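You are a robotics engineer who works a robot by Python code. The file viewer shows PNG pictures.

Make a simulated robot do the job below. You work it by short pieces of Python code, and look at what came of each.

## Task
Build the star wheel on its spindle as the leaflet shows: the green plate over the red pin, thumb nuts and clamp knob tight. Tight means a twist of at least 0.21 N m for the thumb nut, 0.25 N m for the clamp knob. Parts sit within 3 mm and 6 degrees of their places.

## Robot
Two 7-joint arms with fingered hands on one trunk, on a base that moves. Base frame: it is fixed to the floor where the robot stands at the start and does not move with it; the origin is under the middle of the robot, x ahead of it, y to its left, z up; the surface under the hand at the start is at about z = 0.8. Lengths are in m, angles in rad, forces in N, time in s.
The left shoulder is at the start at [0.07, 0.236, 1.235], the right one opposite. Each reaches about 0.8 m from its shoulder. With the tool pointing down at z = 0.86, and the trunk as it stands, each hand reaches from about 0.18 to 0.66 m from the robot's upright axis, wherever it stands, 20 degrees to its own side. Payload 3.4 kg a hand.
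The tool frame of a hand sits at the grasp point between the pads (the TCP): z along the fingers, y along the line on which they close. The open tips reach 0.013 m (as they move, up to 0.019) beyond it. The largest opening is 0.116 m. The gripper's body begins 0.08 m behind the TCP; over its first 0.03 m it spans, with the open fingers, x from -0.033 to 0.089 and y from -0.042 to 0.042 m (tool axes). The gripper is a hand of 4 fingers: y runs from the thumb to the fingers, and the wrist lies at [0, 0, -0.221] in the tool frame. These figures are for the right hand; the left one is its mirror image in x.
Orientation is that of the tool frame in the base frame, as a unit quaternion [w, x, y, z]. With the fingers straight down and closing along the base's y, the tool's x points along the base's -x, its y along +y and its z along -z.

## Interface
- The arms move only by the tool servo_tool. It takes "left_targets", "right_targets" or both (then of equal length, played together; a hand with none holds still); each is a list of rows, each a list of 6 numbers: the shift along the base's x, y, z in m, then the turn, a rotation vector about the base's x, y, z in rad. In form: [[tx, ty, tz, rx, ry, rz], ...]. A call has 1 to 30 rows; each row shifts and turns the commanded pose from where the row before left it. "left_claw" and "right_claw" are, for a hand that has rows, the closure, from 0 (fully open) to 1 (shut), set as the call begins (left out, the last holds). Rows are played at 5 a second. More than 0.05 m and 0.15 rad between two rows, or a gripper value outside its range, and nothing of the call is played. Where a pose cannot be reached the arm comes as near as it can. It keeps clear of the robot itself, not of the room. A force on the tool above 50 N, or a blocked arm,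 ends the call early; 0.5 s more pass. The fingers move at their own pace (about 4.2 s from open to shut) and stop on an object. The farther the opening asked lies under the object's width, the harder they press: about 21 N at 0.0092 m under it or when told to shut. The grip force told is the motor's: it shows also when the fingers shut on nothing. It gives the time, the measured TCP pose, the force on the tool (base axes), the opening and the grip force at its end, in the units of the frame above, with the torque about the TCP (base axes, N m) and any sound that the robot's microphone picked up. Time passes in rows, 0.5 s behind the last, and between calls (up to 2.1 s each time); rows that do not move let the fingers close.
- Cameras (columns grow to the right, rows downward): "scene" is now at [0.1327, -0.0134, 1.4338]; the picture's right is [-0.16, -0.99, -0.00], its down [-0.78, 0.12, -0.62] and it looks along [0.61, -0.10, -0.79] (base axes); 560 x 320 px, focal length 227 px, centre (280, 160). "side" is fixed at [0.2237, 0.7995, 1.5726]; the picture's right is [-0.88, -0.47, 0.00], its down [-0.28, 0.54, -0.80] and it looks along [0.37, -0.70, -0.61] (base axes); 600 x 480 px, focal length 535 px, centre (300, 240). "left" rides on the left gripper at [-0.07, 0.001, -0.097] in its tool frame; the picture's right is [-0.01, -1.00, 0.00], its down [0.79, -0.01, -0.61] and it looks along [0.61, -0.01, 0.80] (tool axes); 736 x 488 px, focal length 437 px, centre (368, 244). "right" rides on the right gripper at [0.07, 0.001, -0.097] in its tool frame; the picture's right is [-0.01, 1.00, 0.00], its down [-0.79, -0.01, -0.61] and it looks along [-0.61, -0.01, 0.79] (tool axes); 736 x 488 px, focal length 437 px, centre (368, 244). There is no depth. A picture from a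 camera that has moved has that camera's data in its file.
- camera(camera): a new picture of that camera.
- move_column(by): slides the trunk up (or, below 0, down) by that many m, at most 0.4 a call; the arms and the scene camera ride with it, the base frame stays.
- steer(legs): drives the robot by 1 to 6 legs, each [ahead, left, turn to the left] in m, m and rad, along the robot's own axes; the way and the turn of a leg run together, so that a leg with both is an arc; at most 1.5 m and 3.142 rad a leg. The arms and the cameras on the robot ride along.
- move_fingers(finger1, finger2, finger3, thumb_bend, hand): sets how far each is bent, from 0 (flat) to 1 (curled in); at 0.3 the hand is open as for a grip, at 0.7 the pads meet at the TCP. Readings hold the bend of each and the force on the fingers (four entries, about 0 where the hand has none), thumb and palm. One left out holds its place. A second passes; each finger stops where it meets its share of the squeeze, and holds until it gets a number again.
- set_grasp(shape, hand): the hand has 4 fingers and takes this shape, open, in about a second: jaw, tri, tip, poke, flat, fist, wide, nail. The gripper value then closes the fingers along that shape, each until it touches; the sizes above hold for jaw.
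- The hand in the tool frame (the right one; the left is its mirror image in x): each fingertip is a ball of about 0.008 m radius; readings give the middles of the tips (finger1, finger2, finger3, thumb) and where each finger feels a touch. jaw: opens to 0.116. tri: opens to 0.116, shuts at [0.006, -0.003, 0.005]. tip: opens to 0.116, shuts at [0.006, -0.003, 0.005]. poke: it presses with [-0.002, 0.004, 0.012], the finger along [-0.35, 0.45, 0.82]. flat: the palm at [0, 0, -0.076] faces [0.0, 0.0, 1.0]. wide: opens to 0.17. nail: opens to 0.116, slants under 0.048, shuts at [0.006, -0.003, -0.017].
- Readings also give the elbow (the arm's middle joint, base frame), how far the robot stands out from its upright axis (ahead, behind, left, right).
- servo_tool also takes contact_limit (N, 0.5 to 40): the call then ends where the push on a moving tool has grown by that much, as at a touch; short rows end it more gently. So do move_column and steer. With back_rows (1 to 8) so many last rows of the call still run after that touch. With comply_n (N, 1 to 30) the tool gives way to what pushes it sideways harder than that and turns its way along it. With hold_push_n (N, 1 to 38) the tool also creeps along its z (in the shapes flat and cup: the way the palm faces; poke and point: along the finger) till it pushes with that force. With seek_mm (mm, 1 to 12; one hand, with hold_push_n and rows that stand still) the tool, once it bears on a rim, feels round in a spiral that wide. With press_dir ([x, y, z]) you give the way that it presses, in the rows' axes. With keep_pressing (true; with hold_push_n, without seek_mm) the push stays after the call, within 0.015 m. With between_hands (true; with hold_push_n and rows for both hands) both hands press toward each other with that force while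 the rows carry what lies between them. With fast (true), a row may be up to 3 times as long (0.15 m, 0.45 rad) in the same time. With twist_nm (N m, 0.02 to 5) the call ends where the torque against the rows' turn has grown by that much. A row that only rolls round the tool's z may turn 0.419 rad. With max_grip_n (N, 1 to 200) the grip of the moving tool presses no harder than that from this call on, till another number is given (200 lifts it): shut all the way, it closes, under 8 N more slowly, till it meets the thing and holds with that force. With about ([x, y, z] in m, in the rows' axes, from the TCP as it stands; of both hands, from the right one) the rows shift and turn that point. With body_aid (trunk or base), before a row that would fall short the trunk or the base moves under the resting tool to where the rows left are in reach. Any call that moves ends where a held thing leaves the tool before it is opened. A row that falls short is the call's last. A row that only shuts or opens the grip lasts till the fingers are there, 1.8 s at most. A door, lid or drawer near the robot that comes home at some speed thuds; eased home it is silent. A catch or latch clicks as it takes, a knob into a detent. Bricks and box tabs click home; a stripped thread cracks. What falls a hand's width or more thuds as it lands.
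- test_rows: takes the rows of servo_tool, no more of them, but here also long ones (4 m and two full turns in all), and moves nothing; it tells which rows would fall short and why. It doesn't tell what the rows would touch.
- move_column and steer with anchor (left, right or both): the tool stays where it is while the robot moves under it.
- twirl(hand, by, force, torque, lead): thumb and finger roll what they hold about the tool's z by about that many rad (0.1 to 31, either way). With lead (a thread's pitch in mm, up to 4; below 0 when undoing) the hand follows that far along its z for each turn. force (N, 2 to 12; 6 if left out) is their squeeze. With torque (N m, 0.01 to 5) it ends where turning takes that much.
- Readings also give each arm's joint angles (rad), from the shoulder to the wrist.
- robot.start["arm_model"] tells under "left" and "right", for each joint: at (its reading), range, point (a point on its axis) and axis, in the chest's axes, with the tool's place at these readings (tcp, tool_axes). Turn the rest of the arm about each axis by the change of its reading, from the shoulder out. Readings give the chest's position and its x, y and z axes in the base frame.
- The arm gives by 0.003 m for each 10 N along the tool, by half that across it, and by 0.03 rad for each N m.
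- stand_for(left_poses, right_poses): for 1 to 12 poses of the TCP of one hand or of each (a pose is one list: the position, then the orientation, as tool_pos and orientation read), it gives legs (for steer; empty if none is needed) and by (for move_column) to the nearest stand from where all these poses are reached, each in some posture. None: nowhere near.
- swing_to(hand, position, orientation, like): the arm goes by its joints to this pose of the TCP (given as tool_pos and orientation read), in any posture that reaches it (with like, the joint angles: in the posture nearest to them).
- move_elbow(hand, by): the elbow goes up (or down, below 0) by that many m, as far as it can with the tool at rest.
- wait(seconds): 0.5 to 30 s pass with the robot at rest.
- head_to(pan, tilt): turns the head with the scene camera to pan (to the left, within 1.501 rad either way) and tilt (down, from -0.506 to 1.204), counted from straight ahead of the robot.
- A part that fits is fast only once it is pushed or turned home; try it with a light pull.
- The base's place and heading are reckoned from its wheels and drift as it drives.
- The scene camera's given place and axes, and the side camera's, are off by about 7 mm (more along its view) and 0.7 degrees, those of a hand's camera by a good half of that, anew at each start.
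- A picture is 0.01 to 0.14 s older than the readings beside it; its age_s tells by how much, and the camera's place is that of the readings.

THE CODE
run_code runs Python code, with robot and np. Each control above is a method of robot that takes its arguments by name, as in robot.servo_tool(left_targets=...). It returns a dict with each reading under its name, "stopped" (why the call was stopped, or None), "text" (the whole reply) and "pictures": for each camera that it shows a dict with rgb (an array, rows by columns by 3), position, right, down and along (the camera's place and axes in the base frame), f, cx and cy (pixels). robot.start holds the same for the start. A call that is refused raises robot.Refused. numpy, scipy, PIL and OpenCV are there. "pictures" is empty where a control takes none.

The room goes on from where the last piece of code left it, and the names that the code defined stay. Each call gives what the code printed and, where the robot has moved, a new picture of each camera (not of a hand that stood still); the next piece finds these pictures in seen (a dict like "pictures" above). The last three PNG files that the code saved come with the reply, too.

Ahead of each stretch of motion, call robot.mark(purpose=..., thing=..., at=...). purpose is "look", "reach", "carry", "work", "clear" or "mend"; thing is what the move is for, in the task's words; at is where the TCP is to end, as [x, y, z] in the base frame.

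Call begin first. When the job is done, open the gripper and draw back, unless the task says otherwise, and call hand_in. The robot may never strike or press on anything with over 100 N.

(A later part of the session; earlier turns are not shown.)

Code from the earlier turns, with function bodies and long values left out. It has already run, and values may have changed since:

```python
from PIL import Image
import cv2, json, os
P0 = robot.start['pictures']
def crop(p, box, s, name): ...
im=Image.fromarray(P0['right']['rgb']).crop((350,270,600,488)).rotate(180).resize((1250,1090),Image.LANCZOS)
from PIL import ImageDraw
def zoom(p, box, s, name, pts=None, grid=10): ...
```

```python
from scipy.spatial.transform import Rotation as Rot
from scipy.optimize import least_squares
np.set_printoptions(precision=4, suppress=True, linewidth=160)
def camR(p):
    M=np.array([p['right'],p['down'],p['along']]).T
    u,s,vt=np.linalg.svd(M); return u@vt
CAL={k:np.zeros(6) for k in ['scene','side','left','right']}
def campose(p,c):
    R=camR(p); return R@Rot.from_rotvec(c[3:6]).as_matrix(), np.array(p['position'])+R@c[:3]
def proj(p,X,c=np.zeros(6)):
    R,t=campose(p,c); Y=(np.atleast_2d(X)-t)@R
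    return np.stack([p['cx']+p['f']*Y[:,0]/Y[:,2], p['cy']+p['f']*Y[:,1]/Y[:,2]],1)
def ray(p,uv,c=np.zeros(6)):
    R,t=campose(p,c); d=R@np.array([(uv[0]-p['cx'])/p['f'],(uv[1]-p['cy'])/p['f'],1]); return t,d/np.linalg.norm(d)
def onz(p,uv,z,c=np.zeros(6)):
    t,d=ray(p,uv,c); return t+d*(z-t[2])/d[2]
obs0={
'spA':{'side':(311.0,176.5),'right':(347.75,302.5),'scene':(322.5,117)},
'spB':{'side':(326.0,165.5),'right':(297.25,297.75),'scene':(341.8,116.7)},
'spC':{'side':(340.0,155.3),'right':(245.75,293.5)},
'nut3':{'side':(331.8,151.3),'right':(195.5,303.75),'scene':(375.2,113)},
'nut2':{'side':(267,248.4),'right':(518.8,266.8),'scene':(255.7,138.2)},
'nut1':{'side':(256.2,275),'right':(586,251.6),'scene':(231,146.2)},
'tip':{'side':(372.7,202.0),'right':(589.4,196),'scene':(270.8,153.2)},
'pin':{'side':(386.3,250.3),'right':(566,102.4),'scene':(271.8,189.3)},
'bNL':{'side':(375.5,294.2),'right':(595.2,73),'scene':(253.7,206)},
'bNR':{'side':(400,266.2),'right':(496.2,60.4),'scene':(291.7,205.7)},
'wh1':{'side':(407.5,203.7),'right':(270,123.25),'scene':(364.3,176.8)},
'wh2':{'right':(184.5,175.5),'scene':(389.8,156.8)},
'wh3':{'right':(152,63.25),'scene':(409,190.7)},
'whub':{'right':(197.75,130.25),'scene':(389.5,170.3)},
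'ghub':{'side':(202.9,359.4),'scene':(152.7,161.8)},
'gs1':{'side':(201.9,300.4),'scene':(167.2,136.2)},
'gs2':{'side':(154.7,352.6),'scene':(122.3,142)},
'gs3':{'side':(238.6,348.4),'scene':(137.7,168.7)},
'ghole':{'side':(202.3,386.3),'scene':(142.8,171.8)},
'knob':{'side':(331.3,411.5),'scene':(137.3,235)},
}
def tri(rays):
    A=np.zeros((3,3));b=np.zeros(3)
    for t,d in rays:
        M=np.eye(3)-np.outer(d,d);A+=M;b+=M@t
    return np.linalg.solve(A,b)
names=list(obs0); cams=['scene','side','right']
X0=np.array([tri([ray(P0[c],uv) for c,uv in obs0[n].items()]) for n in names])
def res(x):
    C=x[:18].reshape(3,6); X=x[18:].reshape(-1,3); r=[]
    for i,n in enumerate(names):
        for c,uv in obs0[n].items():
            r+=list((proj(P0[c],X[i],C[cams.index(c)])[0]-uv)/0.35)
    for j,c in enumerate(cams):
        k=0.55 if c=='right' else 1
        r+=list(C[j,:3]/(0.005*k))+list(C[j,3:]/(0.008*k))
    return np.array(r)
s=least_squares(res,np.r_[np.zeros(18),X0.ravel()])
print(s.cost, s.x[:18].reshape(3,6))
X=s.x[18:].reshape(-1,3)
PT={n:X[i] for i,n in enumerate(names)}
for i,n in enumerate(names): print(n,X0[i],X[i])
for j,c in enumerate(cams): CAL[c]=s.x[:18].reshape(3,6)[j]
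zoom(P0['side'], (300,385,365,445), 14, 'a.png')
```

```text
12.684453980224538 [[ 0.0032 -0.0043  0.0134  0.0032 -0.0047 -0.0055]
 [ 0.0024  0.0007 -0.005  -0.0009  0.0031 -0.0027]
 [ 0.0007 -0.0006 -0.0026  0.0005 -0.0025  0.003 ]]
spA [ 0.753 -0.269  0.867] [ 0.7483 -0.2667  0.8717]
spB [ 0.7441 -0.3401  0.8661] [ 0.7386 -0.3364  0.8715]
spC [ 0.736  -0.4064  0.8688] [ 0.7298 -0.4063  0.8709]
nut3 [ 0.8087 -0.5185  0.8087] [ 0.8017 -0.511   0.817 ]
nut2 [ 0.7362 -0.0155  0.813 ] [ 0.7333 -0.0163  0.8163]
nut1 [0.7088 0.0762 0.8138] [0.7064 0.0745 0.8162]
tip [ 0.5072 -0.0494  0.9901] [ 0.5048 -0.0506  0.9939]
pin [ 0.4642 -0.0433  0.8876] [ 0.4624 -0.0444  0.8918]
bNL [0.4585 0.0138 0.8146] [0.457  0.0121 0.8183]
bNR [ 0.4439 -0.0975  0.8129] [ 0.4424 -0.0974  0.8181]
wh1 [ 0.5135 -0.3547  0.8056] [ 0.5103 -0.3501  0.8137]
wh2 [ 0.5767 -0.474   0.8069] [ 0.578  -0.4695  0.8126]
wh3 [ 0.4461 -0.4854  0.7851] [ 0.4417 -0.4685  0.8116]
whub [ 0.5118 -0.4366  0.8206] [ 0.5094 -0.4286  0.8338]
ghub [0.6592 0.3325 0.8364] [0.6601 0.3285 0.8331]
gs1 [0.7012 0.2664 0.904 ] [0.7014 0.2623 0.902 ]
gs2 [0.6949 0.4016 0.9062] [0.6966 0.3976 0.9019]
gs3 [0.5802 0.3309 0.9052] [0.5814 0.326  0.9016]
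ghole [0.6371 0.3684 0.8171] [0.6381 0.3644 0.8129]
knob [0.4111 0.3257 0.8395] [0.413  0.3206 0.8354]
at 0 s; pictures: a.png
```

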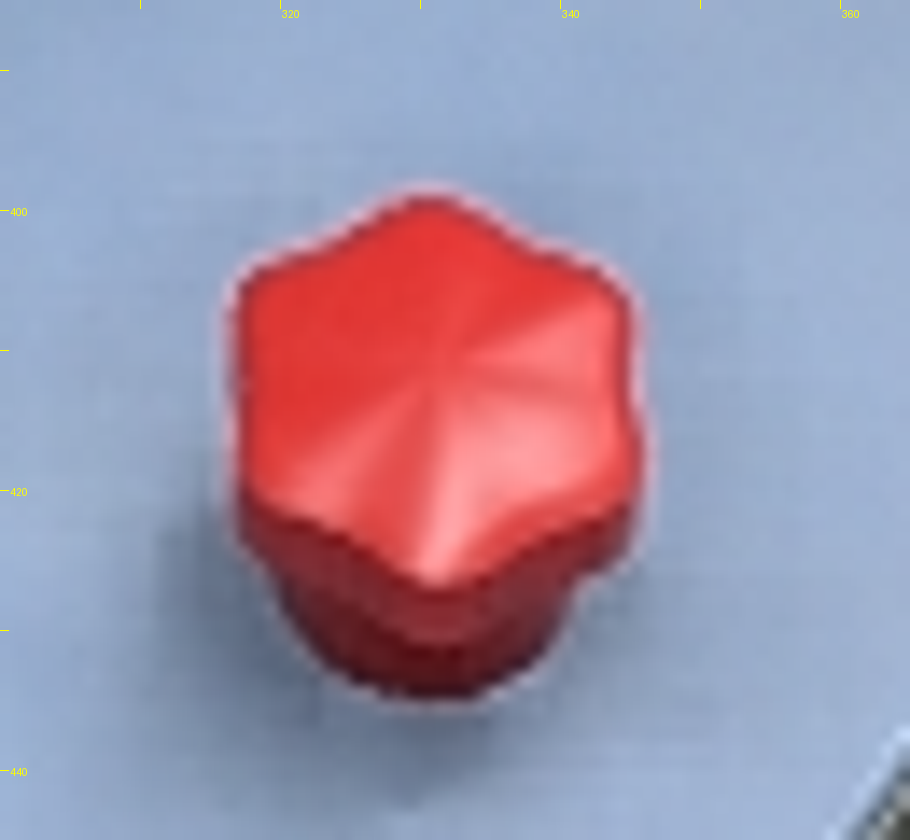

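```python
from scipy.ndimage import map_coordinates, gaussian_filter
import copy
# ---------- general model-fitting tools
PAR={}; PRI={}
def setp(k,v,s=None):
    PAR[k]=float(v)
    if s is not None: PRI[k]=(float(v),s)
for c in CAL:
    k=0.55 if c in('left','right') else 1
    for i in range(6):
        PAR[f'{c}{i}']=CAL[c][i]; PRI[f'{c}{i}']=(0,[0.004,0.004,0.008,0.008,0.008,0.008][i]*k)
VIEW={}
def addview(name,pic,cam,sp=0.0003,sr=0.0012):
    VIEW[name]=dict(p=pic,cam=cam,img=gaussian_filter(pic['rgb'].astype(float),(0.6,0.6,0)),R=camR(pic),meas={},pts={},mask=None)
    for i in range(6): setp(f'{name}_{i}',0,sp if i<3 else sr)
def vpose(name,P):
    V=VIEW[name]; c=np.array([P[f"{V['cam']}{i}"]+P[f'{name}_{i}'] for i in range(6)])
    R=V['R']@Rot.from_rotvec(c[3:]).as_matrix(); t=np.array(V['p']['position'])+V['R']@c[:3]
    if V.get('frame'):
        f=V['frame']; Q=Rot.from_rotvec([0,0,P[f+'a']]).as_matrix(); R=Q@R; t=Q@t+np.array([P[f+'x'],P[f+'y'],0])
    return R,t
def vproj(name,X,P=None,Rt=None):
    P=P or PAR; R,t=Rt or vpose(name,P); p=VIEW[name]['p']; Y=(np.atleast_2d(X)-t)@R
    return np.stack([p['cx']+p['f']*Y[:,0]/Y[:,2], p['cy']+p['f']*Y[:,1]/Y[:,2]],1)
def vray(name,uv,P=None):
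    P=P or PAR; R,t=vpose(name,P); p=VIEW[name]['p']; d=R@np.array([(uv[0]-p['cx'])/p['f'],(uv[1]-p['cy'])/p['f'],1]); return t,d/np.linalg.norm(d)
def vonz(name,uv,z):
    t,d=vray(name,uv); return t+d*(z-t[2])/d[2]
def addobj(o,x,y,z,a=0,st=1e-4):
    setp(o+'.x',x,0.03);setp(o+'.y',y,0.03);setp(o+'.z',z,0.03);setp(o+'.a',a,0.5);setp(o+'.rx',0,st);setp(o+'.ry',0,st)
ONT=set()  # objects that stand on the table
def opose(o,P):
    R=Rot.from_rotvec([P[o+'.rx'],P[o+'.ry'],0]).as_matrix(); a=P[o+'.a']
    R=R@np.array([[np.cos(a),-np.sin(a),0],[np.sin(a),np.cos(a),0],[0,0,1]])
    return R,np.array([P[o+'.x'],P[o+'.y'],P['tz'] if o in ONT else P[o+'.z']])
_cc={}
def ev(e,P):
    if not isinstance(e,str): return e
    if e not in _cc: _cc[e]=compile(e,'e','eval')
    return eval(_cc[e],{},P)
def curve(cv,t,P,campos):
    kind,o=cv[0],cv[1]; R,T=opose(o,P); t=np.asarray(t,float)
    if kind=='circ':   # rho,ang,z,r
        rho,an,z,r=[ev(e,P) for e in cv[2:6]]
        L=np.stack([rho*np.cos(an)+r*np.cos(t*2*np.pi),rho*np.sin(an)+r*np.sin(t*2*np.pi),z+0*t],1)
    elif kind in('front','back'):
        rho,an,z,r=[ev(e,P) for e in cv[2:6]]; c=np.array([rho*np.cos(an),rho*np.sin(an)]); d=(R.T@(campos-T))[:2]-c
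        b=np.arctan2(d[1],d[0])+(np.pi if kind=='back' else 0)+(t-0.5)*2.2
        L=np.stack([c[0]+r*np.cos(b),c[1]+r*np.sin(b),z+0*t],1)
    elif kind=='sil':  # rho,ang,z0,z1,r
        rho,an,z0,z1,r=[ev(e,P) for e in cv[2:7]]; c=np.array([rho*np.cos(an),rho*np.sin(an)]); d=(R.T@(campos-T))[:2]-c
        b=np.arctan2(d[1],d[0])+np.where(t<0.5,1,-1)*np.arccos(min(1,r/np.linalg.norm(d))); u=(t*2)%1
        L=np.stack([c[0]+r*np.cos(b),c[1]+r*np.sin(b),z0+(z1-z0)*u],1)
    elif kind=='star':
        z=ev(cv[2],P); Ro,Rc,rp=P['Ro'],P['Rc'],P['rp']; k=np.floor(t*6); u=t*6-k
        al=np.arccos((Ro**2+Rc**2-rp**2)/(2*Ro*Rc)); be=np.arccos((Rc**2+rp**2-Ro**2)/(2*Rc*rp)); h=np.pi/6-al
        a1=k*np.pi/3+(u/0.3*2-1)*h*0.85; ac=k*np.pi/3+np.pi/6; a2=ac+np.pi-((u-0.3)/0.7*2-1)*be*0.92
        L=np.where((u<0.3)[:,None],np.stack([Ro*np.cos(a1),Ro*np.sin(a1),z+0*t],1),np.stack([Rc*np.cos(ac)+rp*np.cos(a2),Rc*np.sin(ac)+rp*np.sin(a2),z+0*t],1))
    elif kind=='lobe':
        z=ev(cv[2],P); b=t*2*np.pi; r=P['kr']+P['kl']*np.cos(6*b); L=np.stack([r*np.cos(b),r*np.sin(b),z+0*t],1)
    elif kind=='sq':
        z,w=ev(cv[2],P),ev(cv[3],P); k=np.floor(t*4); u=((t*4-k)*2-1)*0.93; b=k*np.pi/2+ev(cv[4],P)
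        L=np.stack([w*(np.cos(b)-u*np.sin(b)),w*(np.sin(b)+u*np.cos(b)),z+0*t],1)
    elif kind=='pt':
        rho,an,z=[ev(e,P) for e in cv[2:5]]; L=np.array([[rho*np.cos(an),rho*np.sin(an),z]])
    return L@R.T+T
def measure(vn,cv,n=48,rng=2.0,thr=6,trange=None,w=1.0):
    V=VIEW[vn]; Rt=vpose(vn,PAR); t=(np.arange(n)+0.5)/n
    if trange is not None: t=t[trange(t)]
    a=vproj(vn,curve(cv,t,PAR,Rt[1]),Rt=Rt); b=vproj(vn,curve(cv,t+1e-5,PAR,Rt[1]),Rt=Rt)
    d=b-a; d/=np.linalg.norm(d,axis=1)[:,None]+1e-15; N=np.stack([-d[:,1],d[:,0]],1)
    s=np.arange(-rng-0.5,rng+0.51,0.25); Q=a[:,None,:]+N[:,None,:]*s[None,:,None]
    I=np.stack([map_coordinates(V['img'][:,:,c],[Q[...,1]-0.5,Q[...,0]-0.5],order=1,mode='nearest') for c in range(3)],-1)
    G=np.linalg.norm(I[:,4:]-I[:,:-4],axis=2); ss=s[2:-2]; j=G.argmax(1); H,W=V['img'].shape[:2]
    ok=(j>0)&(j<len(ss)-1)&(G.max(1)>thr)&(a[:,0]>3)&(a[:,0]<W-3)&(a[:,1]>3)&(a[:,1]<H-3)
    if V['mask'] is not None: ok&=~V['mask'][np.clip(a[:,1].astype(int),0,H-1),np.clip(a[:,0].astype(int),0,W-1)]
    jj=np.clip(j,1,len(ss)-2); ii=np.arange(len(t)); g0,g1,g2=G[ii,jj-1],G[ii,jj],G[ii,jj+1]
    off=ss[jj]+0.25*np.clip(0.5*(g0-g2)/(g0-2*g1+g2-1e-9),-1,1)
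    V['meas'][cv]=dict(t=t[ok],q=(a+N*off[:,None])[ok],N=N[ok],kw=dict(n=n,thr=thr,trange=trange,w=w))
def remeasure(vs,rng=1.5):
    for vn in vs:
        for cv,m in list(VIEW[vn]['meas'].items()): measure(vn,cv,rng=rng,**m['kw'])
class Track(dict):
    def __init__(s,d): super().__init__(d); s.used=set()
    def __getitem__(s,k):
        v=dict.__getitem__(s,k); s.used.add(k); return v
EXTRA={}
def fit(vs,free=None,iters=6,show=(),sig=0.5):
    blocks=[]
    for vn in vs:
        V=VIEW[vn]
        for cv,m in V['meas'].items():
            if len(m['t']):
                def f(P,vn=vn,cv=cv,m=m):
                    Rt=vpose(vn,P); return ((vproj(vn,curve(cv,m['t'],P,Rt[1]),P,Rt)-m['q'])*m['N']).sum(1)/sig
                blocks.append((f,True,m['kw']['w']))
        for cv,(uv,sg) in V['pts'].items():
            def f(P,vn=vn,cv=cv,uv=uv,sg=sg):
                Rt=vpose(vn,P); return (vproj(vn,curve(cv,[0],P,Rt[1]),P,Rt)[0]-uv)/sg
            blocks.append((f,False,1))
    used=[]
    for f,_,_ in blocks:
        T=Track(PAR); f(T); used.append(T.used)
    keys=sorted(set().union(*used))
    if free is not None: keys=[k for k in keys if free(k)]
    for f in EXTRA.values():
        T=Track(PAR); f(T)
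        if T.used&set(keys): blocks.append((f,False,1)); used.append(T.used)
    ix={k:i for i,k in enumerate(keys)}
    for it in range(iters):
        A=np.zeros((len(keys),)*2); b=np.zeros(len(keys)); allr=[]
        for (f,rob,w0),u in zip(blocks,used):
            r=np.atleast_1d(f(PAR)); ks=[k for k in u if k in ix]
            if rob: allr+=list(r)
            if not ks: continue
            J=np.zeros((len(r),len(ks)))
            for i,k in enumerate(ks):
                v=PAR[k]; PAR[k]=v+1e-6; J[:,i]=(f(PAR)-r)/1e-6; PAR[k]=v
            w=w0/(1+(r/1.0)**2) if rob else 1/np.sqrt(1+(r/3)**2)
            I=[ix[k] for k in ks]; A[np.ix_(I,I)]+=J.T@(J*w[:,None]); b[I]+=J.T@(w*r)
        for k in keys:
            m,sg=PRI[k]; A[ix[k],ix[k]]+=1/sg**2; b[ix[k]]+=(PAR[k]-m)/sg**2
        d=-np.linalg.solve(A,b)
        for k in keys: PAR[k]+=d[ix[k]]
    C=np.sqrt(np.diag(np.linalg.inv(A))); global SD; SD={k:C[ix[k]] for k in keys}
    if show:
        if allr: print('edges',len(allr),'median px',round(float(np.median(np.abs(allr)))*sig,3))
        print('  '.join(f'{k}={PAR[k]:.4f}({SD[k]*1000:.1f})' for k in keys if show(k)))
def overlay(vn,box,s,name,cvs=None,meas=True):
    V=VIEW[vn]; im=Image.fromarray(V['p']['rgb']).crop(box); im=im.resize((int(im.width*s),int(im.height*s)),Image.BICUBIC); d=ImageDraw.Draw(im); Rt=vpose(vn,PAR)
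    for cv in (cvs or list(V['meas'])+list(V['pts'])):
        for q in vproj(vn,curve(cv,(np.arange(120)+.5)/120 if cv[0]=='star' else (np.arange(48)+.5)/48,PAR,Rt[1])):
            X,Y=(q[0]-box[0])*s,(q[1]-box[1])*s; d.ellipse([X-1,Y-1,X+1,Y+1],fill=(255,0,255))
        if meas and cv in V['meas']:
            for q in V['meas'][cv]['q']:
                X,Y=(q[0]-box[0])*s,(q[1]-box[1])*s; d.ellipse([X-.7,Y-.7,X+.7,Y+.7],fill=(255,255,0))
    im.save(name)
for c in ['scene','side','right','left']: addview(c+'_v0',P0[c],c)
# first sizes
wc=PT['whub'][:2]
for uv in [(140.3,14.5),(106,41.5),(213,14.5),(260.3,40.5),(302,101.5),(306,143.5),(185,55.5),(137.5,85),(262,163)]:
    q=vonz('right_v0',uv,0.813)[:2]-wc; print(np.linalg.norm(q), np.degrees(np.arctan2(q[1],q[0])))
for uv in [(176,127),(219.5,134),(186,128),(209.6,132)]: print('hub',np.linalg.norm(vonz('right_v0',uv,0.8335)[:2]-wc))
fl=tri([vray('right_v0',(543.5,133.5)),vray('side_v0',(368,250.5)),vray('scene_v0',(272.3,180.5))]); print(fl)
for uv in [(488.6,140),(598.6,120),(532,181.6),(558,81.2)]: print('fl',np.linalg.norm(vonz('right_v0',uv,fl[2])[:2]-fl[:2]))
print('shoulder',tri([vray('right_v0',(580.5,182)),vray('side_v0',(372,211.3)),vray('scene_v0',(271.2,158.5))]))
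print('table corners',[vonz('scene_v0',uv,0.803) for uv in [(21,262),(520,256),(417,92),(112,94)]])
print('leaflet',[vonz('scene_v0',uv,0.803) for uv in [(199,126.5),(307,125)]], tri([vray('scene_v0',(310,39)),vray('side_v0',(240.5,93))]))
```

```text
0.12079726662954049 -162.6000557838075
0.12112234981185155 -138.28132421493586
0.12029198341603091 161.7206335333335
0.12091685432510374 137.4523743484576
0.12112448824593702 101.44791274571648
0.121220412332092 77.04679478316325
0.07536422013586086 -179.01859735374958
0.07711825046432784 -125.81049754070114
0.08015369397703237 49.196032517247204
hub 0.024205721161152147
hub 0.024079556621333202
hub 0.013140577255013353
hub 0.013023524463006204
[ 0.503  -0.0503  0.8719]
fl 0.057093142507015124
fl 0.055148307672108376
fl 0.05655700509561011
fl 0.054608129759182236
shoulder [ 0.5038 -0.0501  0.9726]
table corners [array([0.3977, 0.6192, 0.803 ]), array([ 0.2177, -0.6647,  0.803 ]), array([ 0.9245, -0.7688,  0.803 ]), array([1.1185, 0.6032, 0.803 ])]
leaflet [array([0.8428, 0.1993, 0.803 ]), array([ 0.787 , -0.2242,  0.803 ])] [ 0.9327 -0.2428  1.0677]
at 0 s; pictures: none, as the robot has not moved
```

```python
D=np.radians
for k,v,s_ in [('tz',0.803,0.01),('Ro',0.121,0.003),('Rc',0.117,0.005),('rp',0.0375,0.003),('th',0.010,0.001),('hh',0.020,0.002),('rh',0.0242,0.001),('rb',0.0131,0.001),
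 ('rs',0.0785,0.002),('rsh',0.0045,0.001),('rst',0.004,0.0005),('hs',0.099,0.003),('rpin',0.042,0.002),('rph',0.0055,0.001),('rpn',0.005,0.001),('hpin',0.019,0.003),
 ('hf',0.069,0.003),('rf',0.056,0.002),('rsp',0.0125,0.001),('hsh',0.170,0.003),('htip',0.191,0.003),('rtip',0.005,0.001),('bw',0.068,0.004),('bh',0.011,0.003),
 ('so',0.0105,0.001),('si',0.0045,0.001),('sh',0.064,0.003),('rk',0.004,0.001),('nr',0.015,0.001),('nh',0.013,0.002),('ni',0.004,0.001),('kr',0.0235,0.002),('kl',0.0012,0.001),('kh',0.033,0.003),('kb',0.018,0.003),('kt',0.014,0.003),('ba',0,0.05)]:
    setp(k,v,s_)
addobj('W',0.5094,-0.4286,0.803,D(89.3)); addobj('G',0.660,0.3285,0.803,D(-58)); addobj('S',0.504,-0.0503,0.803,D(-8.3)); addobj('K',0.413,0.3206,0.803,D(-66))
for o,n in [('A','spA'),('B','spB'),('C','spC'),('N1','nut1'),('N2','nut2'),('N3','nut3')]: addobj(o,*PT[n][:2],0.803)
ONT|=set(['W','G','S','K','A','B','C','N1','N2','N3'])
A3=[0,2*np.pi/3,4*np.pi/3]
def cvW(o): return [(('star',o,'th'),120),(('circ',o,0,0,'th+hh','rh'),32),(('circ',o,0,0,'th+hh','rb'),24)]+[(('circ',o,'rs',a,'th','rsh'),12) for a in A3]
def cvG(o): return [(('star',o,'th'),120),(('circ',o,0,0,'th+hh','rh'),32),(('circ',o,0,0,'th+hh','rb'),24),(('circ',o,'rpin',np.pi,'th','rph'),12)]+[(('sil',o,'rs',a,'th+0.005','hs-0.005','rst'),16) for a in A3]
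def cvS(o='S'): return [(('circ',o,0,0,'hf','rf'),48),(('sil',o,0,0,'hf+0.005','hsh-0.004','rsp'),24),(('sil',o,0,0,'hsh+0.004','htip-0.003','rtip'),8),(('sil',o,'rpin',np.pi,'hf+0.001','hf+hpin-0.005','rpn'),8),(('front',o,'rpin',np.pi,'hf','rpn'),5),(('sq',o,'bh','bw','ba'),48)]
def cvSp(o): return [(('back',o,0,0,'rk+sh','so'),10),(('circ',o,0,0,'rk+sh','si'),12),(('sil',o,0,0,'rk+0.003','rk+sh-0.003','so'),20),(('front',o,0,0,'rk','so'),8)]
def cvN(o): return [(('back',o,0,0,'nh','nr'),10),(('circ',o,0,0,'nh','ni'),12),(('front',o,0,0,0,'nr'),10),(('sil',o,0,0,0,'nh','nr'),6)]
def cvK(o): return [(('lobe',o,'kh'),48)]
def meas(vn,L,rng=2.0,**kw):
    for cv,n in L: measure(vn,cv,n=n,rng=rng,**kw)
ptmap={'spA':('pt','A',0,0,'rk+sh'),'spB':('pt','B',0,0,'rk+sh'),'spC':('pt','C',0,0,'rk+sh'),'nut1':('pt','N1',0,0,'nh'),'nut2':('pt','N2',0,0,'nh'),'nut3':('pt','N3',0,0,'nh'),
'tip':('pt','S',0,0,'htip'),'pin':('pt','S','rpin',np.pi,'hf+hpin'),'wh1':('pt','W','rs',A3[0],'th'),'wh2':('pt','W','rs',A3[2],'th'),'wh3':('pt','W','rs',A3[1],'th'),'whub':('pt','W',0,0,'th+hh'),
'ghub':('pt','G',0,0,'th+hh'),'gs1':('pt','G','rs',A3[0],'hs'),'gs2':('pt','G','rs',A3[1],'hs'),'gs3':('pt','G','rs',A3[2],'hs'),'ghole':('pt','G','rpin',np.pi,'th'),'knob':('pt','K',0,0,'kh')}
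for n,cv in ptmap.items():
    for c,uv in obs0[n].items(): VIEW[c+'_v0']['pts'][cv]=(np.array(uv),0.5)
V0=['scene_v0','side_v0','right_v0']
fit(V0)
def polymask(vn,polys):
    m=np.zeros(VIEW[vn]['img'].shape[:2],np.uint8)
    for p in polys: cv2.fillPoly(m,[np.array(p,np.int32)],1)
    VIEW[vn]['mask']=m>0
polymask('side_v0',[[(383,140),(389,172),(412,195),(450,202),(480,200),(480,100)]])
polymask('right_v0',[[(586,165),(620,138),(700,150),(700,400),(550,400),(552,265),(575,253),(603,255),(596,215),(587,190)]])
meas('right_v0',cvW('W')+cvS()+cvSp('A')+cvSp('B')+cvSp('C')+cvN('N1')+cvN('N2')+cvN('N3'),2.5)
meas('side_v0',cvW('W')[:1]+cvG('G')+cvS()+cvSp('A')[2:]+cvSp('B')[2:]+cvSp('C')[2:]+cvK('K'),2)
meas('scene_v0',cvW('W')[:2]+cvG('G')[:2]+cvS()[:2]+cvS()[5:]+cvK('K'),1.5)
fit(V0); remeasure(V0,1.0); fit(V0,show=lambda k:'_v' not in k and '.r' not in k)
overlay('right_v0',(80,0,640,320),2.6,'a.png'); overlay('side_v0',(120,130,470,450),4,'b.png')
```

```text
edges 1526 median px 0.167
A.a=0.0004(500.0)  A.x=0.7488(3.2)  A.y=-0.2651(2.4)  B.a=-0.0012(500.0)  B.x=0.7391(3.2)  B.y=-0.3349(2.5)  C.a=0.0008(500.0)  C.x=0.7296(3.3)  C.y=-0.4048(2.7)  G.a=-1.0095(3.2)  G.x=0.6604(2.8)  G.y=0.3335(3.1)  K.a=-1.0906(19.8)  K.x=0.4120(2.4)  K.y=0.3267(2.8)  N1.a=0.0006(500.0)  N1.x=0.7072(2.9)  N1.y=0.0777(2.5)  N2.a=0.0010(500.0)  N2.x=0.7342(3.0)  N2.y=-0.0136(2.4)  N3.a=-0.0006(500.0)  N3.x=0.8029(3.7)  N3.y=-0.5097(3.1)  Rc=0.1129(0.6)  Ro=0.1212(0.6)  S.a=-0.1398(6.6)  S.x=0.5041(2.4)  S.y=-0.0482(2.0)  W.a=1.5633(3.0)  W.x=0.5091(2.8)  W.y=-0.4274(2.5)  ba=0.0016(6.3)  bh=0.0078(0.6)  bw=0.0700(0.4)  hf=0.0662(0.7)  hh=0.0201(0.2)  hpin=0.0206(0.8)  hs=0.0982(0.9)  hsh=0.1701(3.0)  htip=0.1899(1.2)  kh=0.0320(0.7)  kl=0.0015(0.2)  kr=0.0240(0.2)  nh=0.0107(0.4)  ni=0.0039(0.2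)  nr=0.0145(0.2)  rb=0.0129(0.1)  rf=0.0561(0.3)  rh=0.0241(0.1)  right0=0.0006(1.9)  right1=-0.0012(1.8)  right2=-0.0016(3.1)  right3=0.0026(1.6)  right4=0.0002(2.2)  right5=0.0039(2.4)  rk=0.0053(0.6)  rp=0.0370(0.2)  rph=0.0052(0.3)  rpin=0.0422(0.3)  rpn=0.0047(0.1)  rs=0.0787(0.4)  rsh=0.0046(0.1)  rsp=0.0125(0.1)  rst=0.0039(0.1)  rtip=0.0047(0.2)  scene0=0.0044(2.0)  scene1=-0.0039(2.1)  scene2=0.0121(3.4)  scene3=0.0020(2.3)  scene4=-0.0090(2.3)  scene5=-0.0053(2.5)  sh=0.0606(0.4)  si=0.0041(0.1)  side0=-0.0010(3.1)  side1=0.0004(2.6)  side2=-0.0117(5.2)  side3=-0.0034(1.6)  side4=0.0044(2.6)  side5=-0.0049(2.3)  so=0.0107(0.1)  th=0.0087(0.5)  tz=0.8025(3.4)
at 0 s; pictures: a.png, b.png
```

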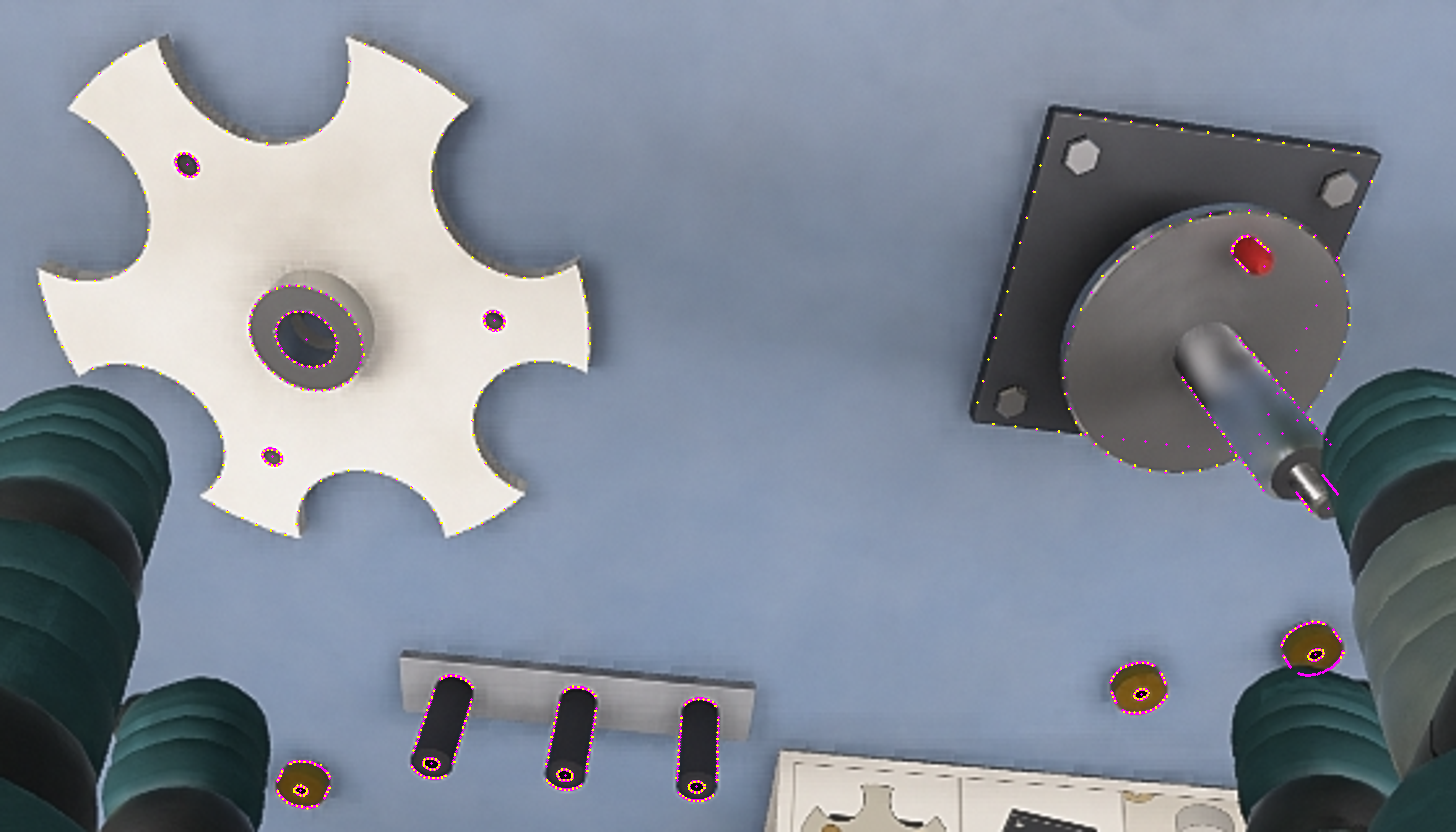

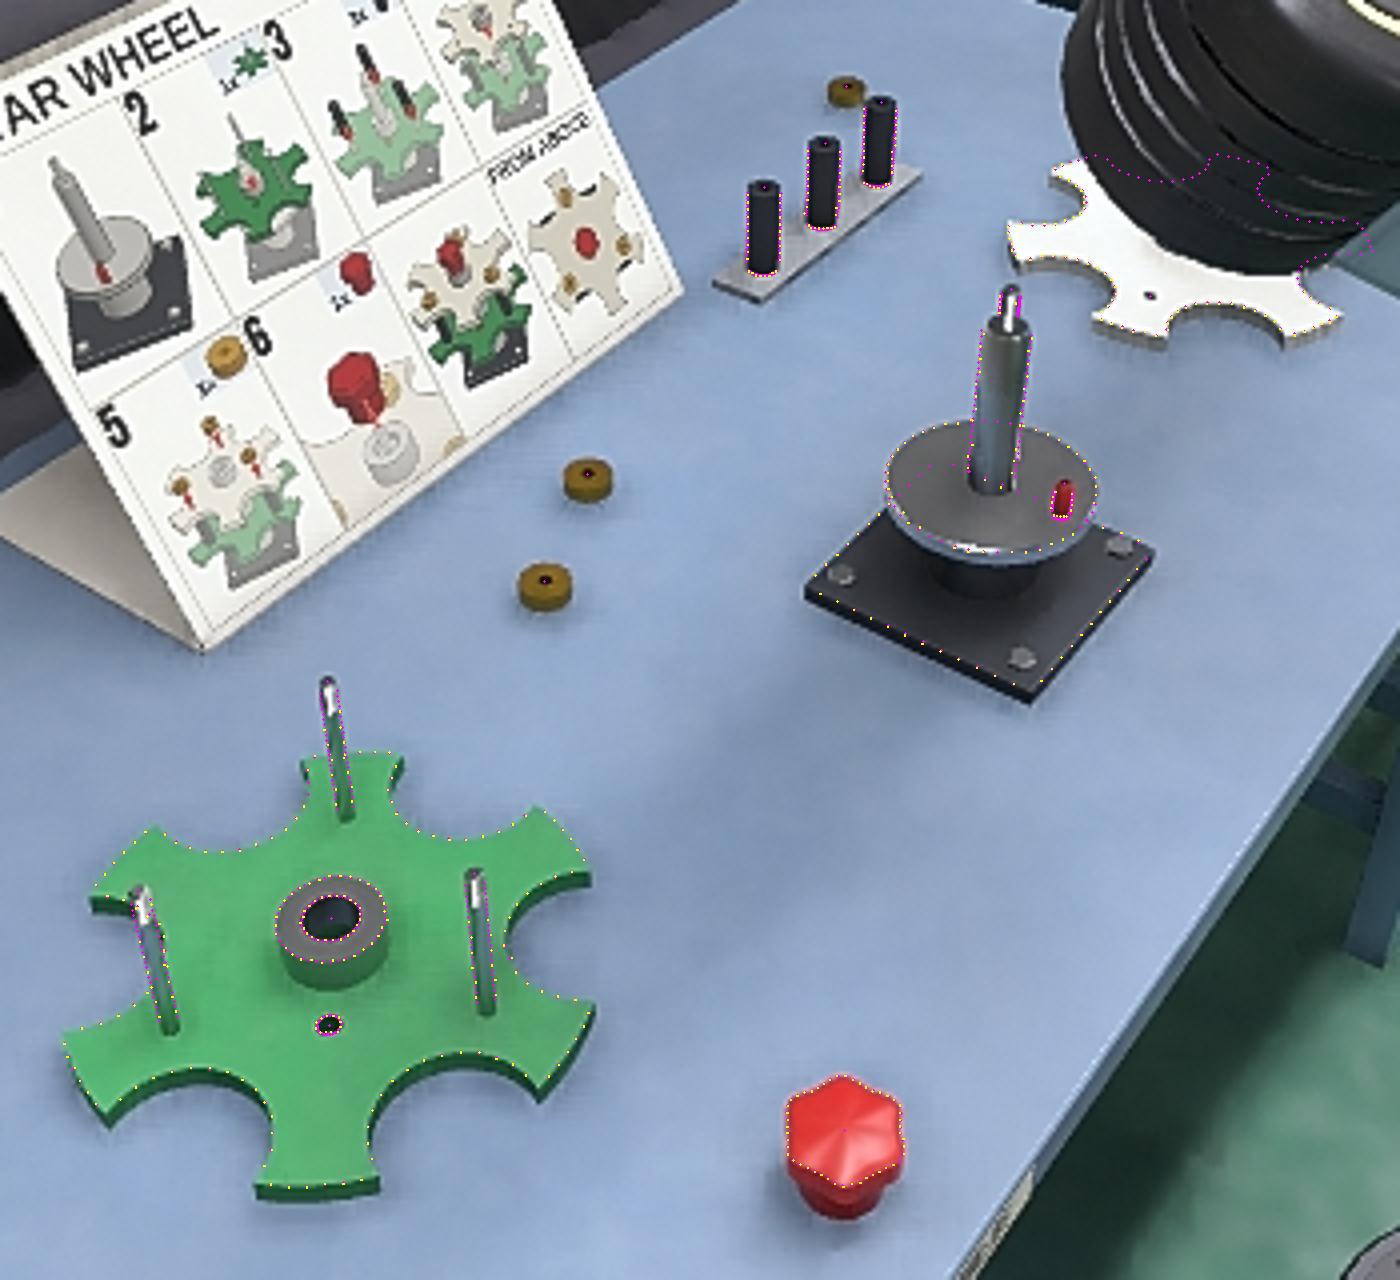

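```python
def Rtool(hand,psi):
    x=np.array([np.cos(psi),np.sin(psi),0])*(1 if hand=='right' else -1); z=np.array([0,0,-1.]); return np.stack([x,np.cross(z,x),z],1)
def quat(R):
    q=Rot.from_matrix(R).as_quat(); return [q[3],q[0],q[1],q[2]]
def q2R(q): return Rot.from_quat([q[1],q[2],q[3],q[0]]).as_matrix()
AM=robot.start['arm_model']
def fk(hand,q):
    m=AM[hand]; R=np.eye(3); t=np.zeros(3); pts=[]
    for i in range(7):
        a=np.array(m['axis'][i]);a=a/np.linalg.norm(a); p=np.array(m['point'][i]); pts.append(R@p+t)
        Ri=Rot.from_rotvec(a*(q[i]-m['at'][i])).as_matrix(); t=R@(p-Ri@p)+t; R=R@Ri
    return R@np.array(m['tcp'])+t, R@np.array(m['tool_axes']).T, np.array(pts)
for h in['left','right']:
    pts=np.array(AM[h]['point']); print(h,np.linalg.norm(pts[3]-pts[1]),np.linalg.norm(pts[5]-pts[3]))
    for q4 in [0.035,0.3,0.6,1,1.5,2,2.5]:
        q=list(AM[h]['at']);q[3]=q4;p=fk(h,q)[2];print(q4,round(np.linalg.norm(p[5]-p[1]),3),end='; ')
def xy(o): return np.array([PAR[o+'.x'],PAR[o+'.y']])
def u2(a): return np.array([np.cos(a),np.sin(a)])
studs=[xy('S')+PAR['rs']*u2(PAR['S.a']+a) for a in A3]; print(studs)
def pose(h,p,z,psi): return [float(p[0]),float(p[1]),z]+[float(v) for v in quat(Rtool(h,D(psi)))]
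LP=[pose('left',xy('G'),0.835,92),pose('left',xy('S'),1.04,142),pose('left',xy('S'),0.905,142),pose('left',xy('N1'),0.812,60),pose('left',xy('N2'),0.812,60),pose('left',xy('K'),0.83,60),pose('left',studs[1],0.96,60)]
RP=[pose('right',xy('A'),0.86,-120),pose('right',xy('C'),0.86,-120),pose('right',xy('N3'),0.812,-120),pose('right',xy('W'),0.83,-120),pose('right',studs[1],0.93,-120),pose('right',studs[1],1.04,-120),pose('right',studs[2],0.93,-120)]
print(robot.stand_for(left_poses=LP,right_poses=RP))
print('base corners',[vonz('left_v0',uv,0.25) for uv in [(325,195),(465,197),(315,66),(480,90)]],[vonz('side_v0',uv,0.25) for uv in [(465,436),(550,452)]])
print('button',tri([vray('left_v0',(444,80)),vray('side_v0',(485.5,460))]))
```

```text
left 0.27492982741055944 0.30489612985408654
0.035 0.578; 0.3 0.579; 0.6 0.568; 1 0.534; 1.5 0.462; 2 0.361; 2.5 0.238; right 0.27496483411520095 0.304822735372544
0.035 0.578; 0.3 0.579; 0.6 0.568; 1 0.534; 1.5 0.462; 2 0.361; 2.5 0.238; [array([ 0.582 , -0.0591]), array([0.4746, 0.0248]), array([ 0.4556, -0.1102])]
{'stopped': None, 'text': 'legs: None\nby: None', 'legs': None, 'by': None, 'pictures': {}}
base corners [array([-0.1883,  0.1928,  0.25  ]), array([-0.1919, -0.2191,  0.25  ]), array([0.1752, 0.1981, 0.25  ]), array([ 0.1204, -0.2124,  0.25  ])] [array([ 0.2033, -0.1578,  0.25  ]), array([-0.0118, -0.218 ,  0.25  ])]
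button [ 0.1377 -0.1229  0.2334]
at 0 s; pictures: scene, side
```

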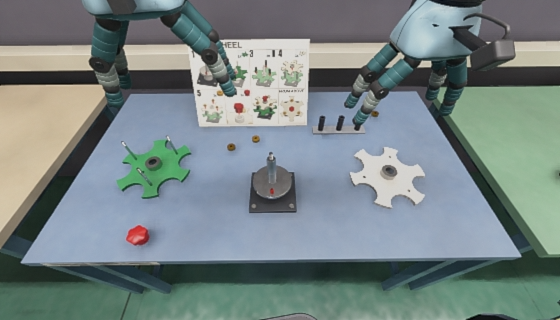

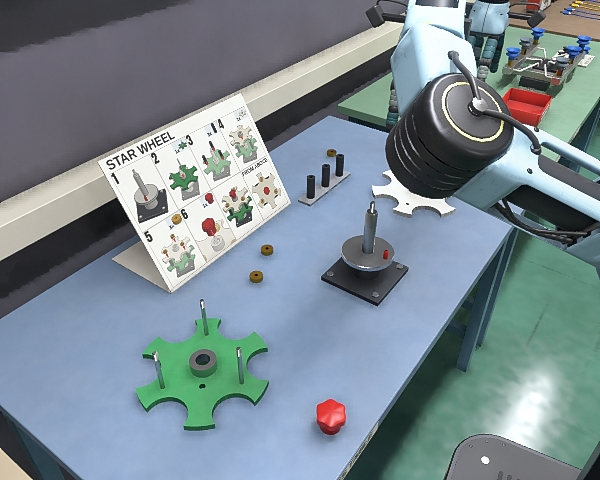

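```python
def ik(hand,p,R,q0,base=(0,0,0),col=0,wq=0.02):
    Q=Rot.from_rotvec([0,0,base[2]]).as_matrix(); pc=Q.T@(np.array(p)-np.array([base[0],base[1],1.2357+col])); Rc_=Q.T@R
    lim=np.array(AM[hand]['range']); q0=np.clip(q0,lim[:,0]+1e-3,lim[:,1]-1e-3)
    def f(q):
        a,B,_=fk(hand,q); return np.r_[(a-pc)*10,Rot.from_matrix(B@Rc_.T).as_rotvec(),wq*(q-q0)*0.2]
    s=least_squares(f,q0,bounds=(lim[:,0],lim[:,1])); return s.x,np.linalg.norm(s.fun[:3])/10,np.linalg.norm(s.fun[3:6])
qL0=np.array([0.8,0.5,-0.9,1.4,-0.8,1.4,0]); qR0=np.array([0.8,0.5,0.9,1.4,0.8,1.4,0])
for base,col in [((0.15,-0.05,0),0),((0.22,-0.12,0),0),((0.21,-0.12,0),-0.06)]:
    print(base,col)
    for h,PP,q0 in [('left',LP,robot.start['left_joint angles']),('right',RP,robot.start['right_joint angles'])]:
        for ps in PP:
            q,e,er=ik(h,ps[:3],q2R(ps[3:]),np.array(q0),base,col); print(h,np.array(ps[:3]).round(2),q.round(2),round(e,4),round(er,3),'elb',fk(h,q)[2][3].round(2))
print(robot.stand_for(left_poses=LP)['text'])
print(robot.stand_for(right_poses=RP)['text'])
print(robot.stand_for(right_poses=RP[2:3])['text'])
print(robot.stand_for(left_poses=LP,right_poses=RP[:2]+RP[3:])['text'])
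```

```text
(0.15, -0.05, 0) 0
left [0.66 0.33 0.84] [ 1.25  0.96 -1.67  1.26 -1.64  1.17  0.36] 0.0 0.0 elb [ 0.24  0.44 -0.06]
left [ 0.5  -0.05  1.04] [ 1.7   0.36 -1.61  1.95 -1.45  1.53  2.5 ] 0.0 0.0 elb [0.33 0.31 0.03]
left [ 0.5  -0.05  0.9 ] [ 1.11  0.35 -1.48  1.88 -2.    1.63  2.41] 0.0 0.0 elb [ 0.31  0.3  -0.12]
left [0.71 0.08 0.81] [ 1.24  0.28 -1.7   0.93 -1.7   1.21  0.17] 0.0 0.0 elb [ 0.32  0.29 -0.09]
left [ 0.73 -0.01  0.81] [ 1.21 -0.24 -1.73  0.2  -1.58  1.17 -0.05] 0.002 0.042 elb [ 0.31  0.14 -0.1 ]
left [0.41 0.33 0.83] [ 1.28  1.71 -2.02  2.25 -2.05  1.    0.15] 0.0 0.0 elb [ 0.05  0.51 -0.01]
left [0.47 0.02 0.96] [ 1.4   0.65 -1.6   2.22 -1.76  1.55  1.06] 0.0 0.0 elb [ 0.3   0.38 -0.04]
right [ 0.75 -0.27  0.86] [-1.15  2.57  0.46  1.6  -1.21  0.34  1.24] 0.0499 0.416 elb [ 0.29 -0.37  0.07]
right [ 0.73 -0.4   0.86] [-1.15  2.57  0.25  1.4  -0.8   0.45  0.74] 0.0235 0.261 elb [ 0.29 -0.38  0.07]
right [ 0.8  -0.51  0.81] [-1.15  2.57  0.05  1.34 -0.65  0.16  0.56] 0.0947 0.494 elb [ 0.29 -0.38  0.07]
right [ 0.51 -0.43  0.83] [-0.96  2.11  0.13  1.94 -1.57  0.64  1.2 ] 0.0 0.0 elb [ 0.2  -0.47  0.06]
right [0.47 0.02 0.93] [-1.15  2.57  0.86  2.31 -1.77  0.4   2.27] 0.0722 0.605 elb [ 0.29 -0.37  0.08]
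right [0.47 0.02 1.04] [-1.15  2.57  1.22  2.27 -1.44  0.74  2.16] 0.0348 0.529 elb [ 0.29 -0.36  0.09]
right [ 0.46 -0.11  0.93] [-1.15  2.57  0.87  2.33 -1.64  0.82  2.19] 0.0111 0.18 elb [ 0.29 -0.37  0.08]
(0.22, -0.12, 0) 0
left [0.66 0.33 0.84] [ 1.26  1.25 -1.75  1.47 -1.62  1.09  0.27] 0.0 0.0 elb [ 0.17  0.49 -0.04]
left [ 0.5  -0.05  1.04] [ 1.71  0.64 -1.59  2.36 -1.44  1.53  2.63] 0.0 0.0 elb [0.3  0.38 0.03]
left [ 0.5  -0.05  0.9 ] [ 0.97  0.63 -1.45  2.28 -2.1   1.69  2.5 ] 0.0 0.0 elb [ 0.26  0.38 -0.13]
left [0.71 0.08 0.81] [ 1.21  0.69 -1.7   1.46 -1.83  1.2   0.32] 0.0 0.0 elb [ 0.28  0.39 -0.08]
left [ 0.73 -0.01  0.81] [ 1.23  0.37 -1.7   1.21 -1.79  1.22  0.37] 0.0 0.0 elb [ 0.32  0.31 -0.09]
left [0.41 0.33 0.83] [ 1.31  2.05 -2.11  2.23 -2.01  0.91 -0.22] 0.0 0.0 elb [-0.04  0.49  0.01]
left [0.47 0.02 0.96] [ 1.12  0.93 -1.41  2.51 -1.82  1.7   1.03] 0.0033 0.071 elb [ 0.24  0.44 -0.08]
right [ 0.75 -0.27  0.86] [-1.15  2.57  0.54  1.78 -1.41  0.39  1.52] 0.042 0.374 elb [ 0.29 -0.37  0.08]
right [ 0.73 -0.4   0.86] [-1.15  2.57  0.38  1.58 -1.04  0.6   1.05] 0.0073 0.098 elb [ 0.29 -0.38  0.07]
right [ 0.8  -0.51  0.81] [-1.15  2.57  0.11  1.46 -0.78  0.23  0.72] 0.0534 0.351 elb [ 0.29 -0.38  0.07]
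right [ 0.51 -0.43  0.83] [-0.97  2.1   0.11  2.27 -2.01  0.69  1.73] 0.0 0.0 elb [ 0.2  -0.47  0.06]
right [0.47 0.02 0.93] [-1.15  2.57  0.89  2.43 -1.92  0.3   2.5 ] 0.1221 0.739 elb [ 0.29 -0.37  0.08]
right [0.47 0.02 1.04] [-1.15  2.57  1.19  2.41 -1.58  0.47  2.38] 0.0733 0.753 elb [ 0.29 -0.36  0.09]
right [ 0.46 -0.11  0.93] [-1.15  2.57  0.85  2.49 -1.82  0.57  2.42] 0.0375 0.438 elb [ 0.29 -0.37  0.08]
(0.21, -0.12, 0) -0.06
left [0.66 0.33 0.84] [ 1.38  1.3  -1.7   1.53 -1.61  1.25  0.27] 0.0 0.0 elb [ 0.16  0.49 -0.02]
left [ 0.5  -0.05  1.04] [ 2.06  0.63 -1.69  2.28 -1.15  1.45  2.51] 0.0 0.0 elb [0.28 0.38 0.11]
left [ 0.5  -0.05  0.9 ] [ 1.25  0.64 -1.49  2.32 -1.83  1.67  2.57] 0.0 0.0 elb [ 0.29  0.38 -0.07]
left [0.71 0.08 0.81] [ 1.31  0.73 -1.66  1.54 -1.76  1.31  0.32] 0.0 0.0 elb [ 0.28  0.4  -0.06]
left [ 0.73 -0.01  0.81] [ 1.33  0.41 -1.67  1.29 -1.73  1.33  0.38] 0.0 0.0 elb [ 0.32  0.32 -0.06]
left [0.41 0.33 0.83] [ 1.41  2.19 -1.96  2.34 -1.88  1.14 -0.32] 0.0 0.0 elb [-0.07  0.48  0.01]
left [0.47 0.02 0.96] [ 1.28  0.92 -1.29  2.51 -1.57  1.77  1.05] 0.0028 0.062 elb [ 0.25  0.44 -0.05]
right [ 0.75 -0.27  0.86] [-1.15  2.57  0.71  1.69 -1.27  0.66  1.41] 0.02 0.283 elb [ 0.29 -0.37  0.08]
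right [ 0.73 -0.4   0.86] [-1.14  2.51  0.58  1.48 -1.06  0.93  1.02] 0.0 0.0 elb [ 0.29 -0.38  0.07]
right [ 0.8  -0.51  0.81] [-1.15  2.57  0.21  1.31 -0.68  0.49  0.6 ] 0.0231 0.272 elb [ 0.29 -0.38  0.07]
right [ 0.51 -0.43  0.83] [-0.61  2.11 -0.04  2.36 -1.76  0.77  1.56] 0.0 0.0 elb [ 0.17 -0.47  0.1 ]
right [0.47 0.02 0.93] [-1.15  2.57  1.04  2.41 -1.73  0.38  2.41] 0.0919 0.75 elb [ 0.29 -0.36  0.09]
right [0.47 0.02 1.04] [-1.15  2.57  1.37  2.36 -1.4   0.61  2.31] 0.0574 0.749 elb [ 0.29 -0.36  0.1 ]
right [ 0.46 -0.11  0.93] [-1.15  2.57  1.12  2.47 -1.56  0.82  2.35] 0.0212 0.345 elb [ 0.29 -0.36  0.09]
legs: [[0.225, -0.15, 0.0]]
by: -0.2
legs: [[0.225, -0.15, 0.0], [0.0, 0.0, 0.262]]
by: 0.0
legs: [[0.3, -0.15, 0.0]]
by: -0.1
legs: [[0.3, 0.0, 0.0]]
by: 0.1
at 0 s; pictures: scene, side
```

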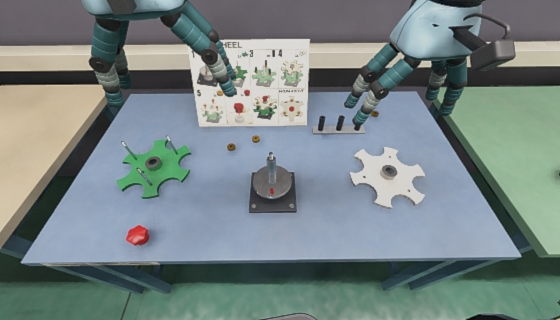

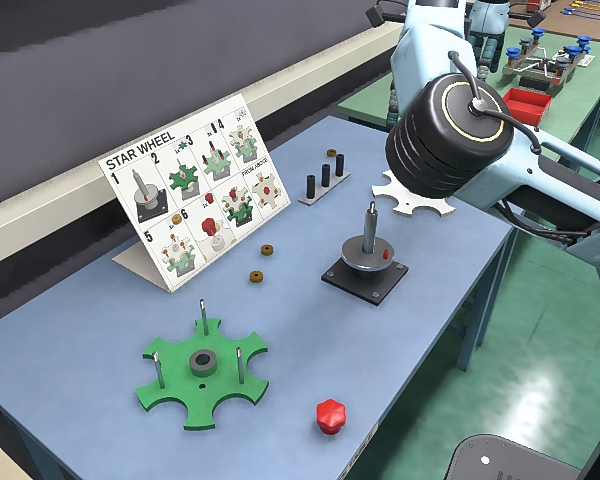

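```python
import itertools
qL=np.array([1.21,0.69,-1.7,1.46,-1.83,1.2,0.32]); pl,Rl,ptsl=fk('left',qL); print(pl,ptsl[3],Rl[:,0])
for sg in itertools.product([1,-1],repeat=4):
    q=qL.copy(); q[[2,4,5,6]]*=sg; p,R,pts=fk('right',q)
    if np.linalg.norm(p*[1,-1,1]-pl)<0.03: print(sg,p,pts[3],R[:,0])
```

```text
[ 0.4879  0.2023 -0.4239] [ 0.2802  0.3889 -0.0837] [-0.4964 -0.8681 -0.0089]
(1, 1, 1, 1) [ 0.4879 -0.2014 -0.4238] [ 0.2802 -0.3875 -0.0834] [ 0.4966 -0.8679  0.0098]
(1, 1, 1, -1) [ 0.488  -0.2014 -0.4238] [ 0.2802 -0.3875 -0.0834] [ 0.9167 -0.3996  0.0045]
at 0 s; pictures: none, as the robot has not moved
```

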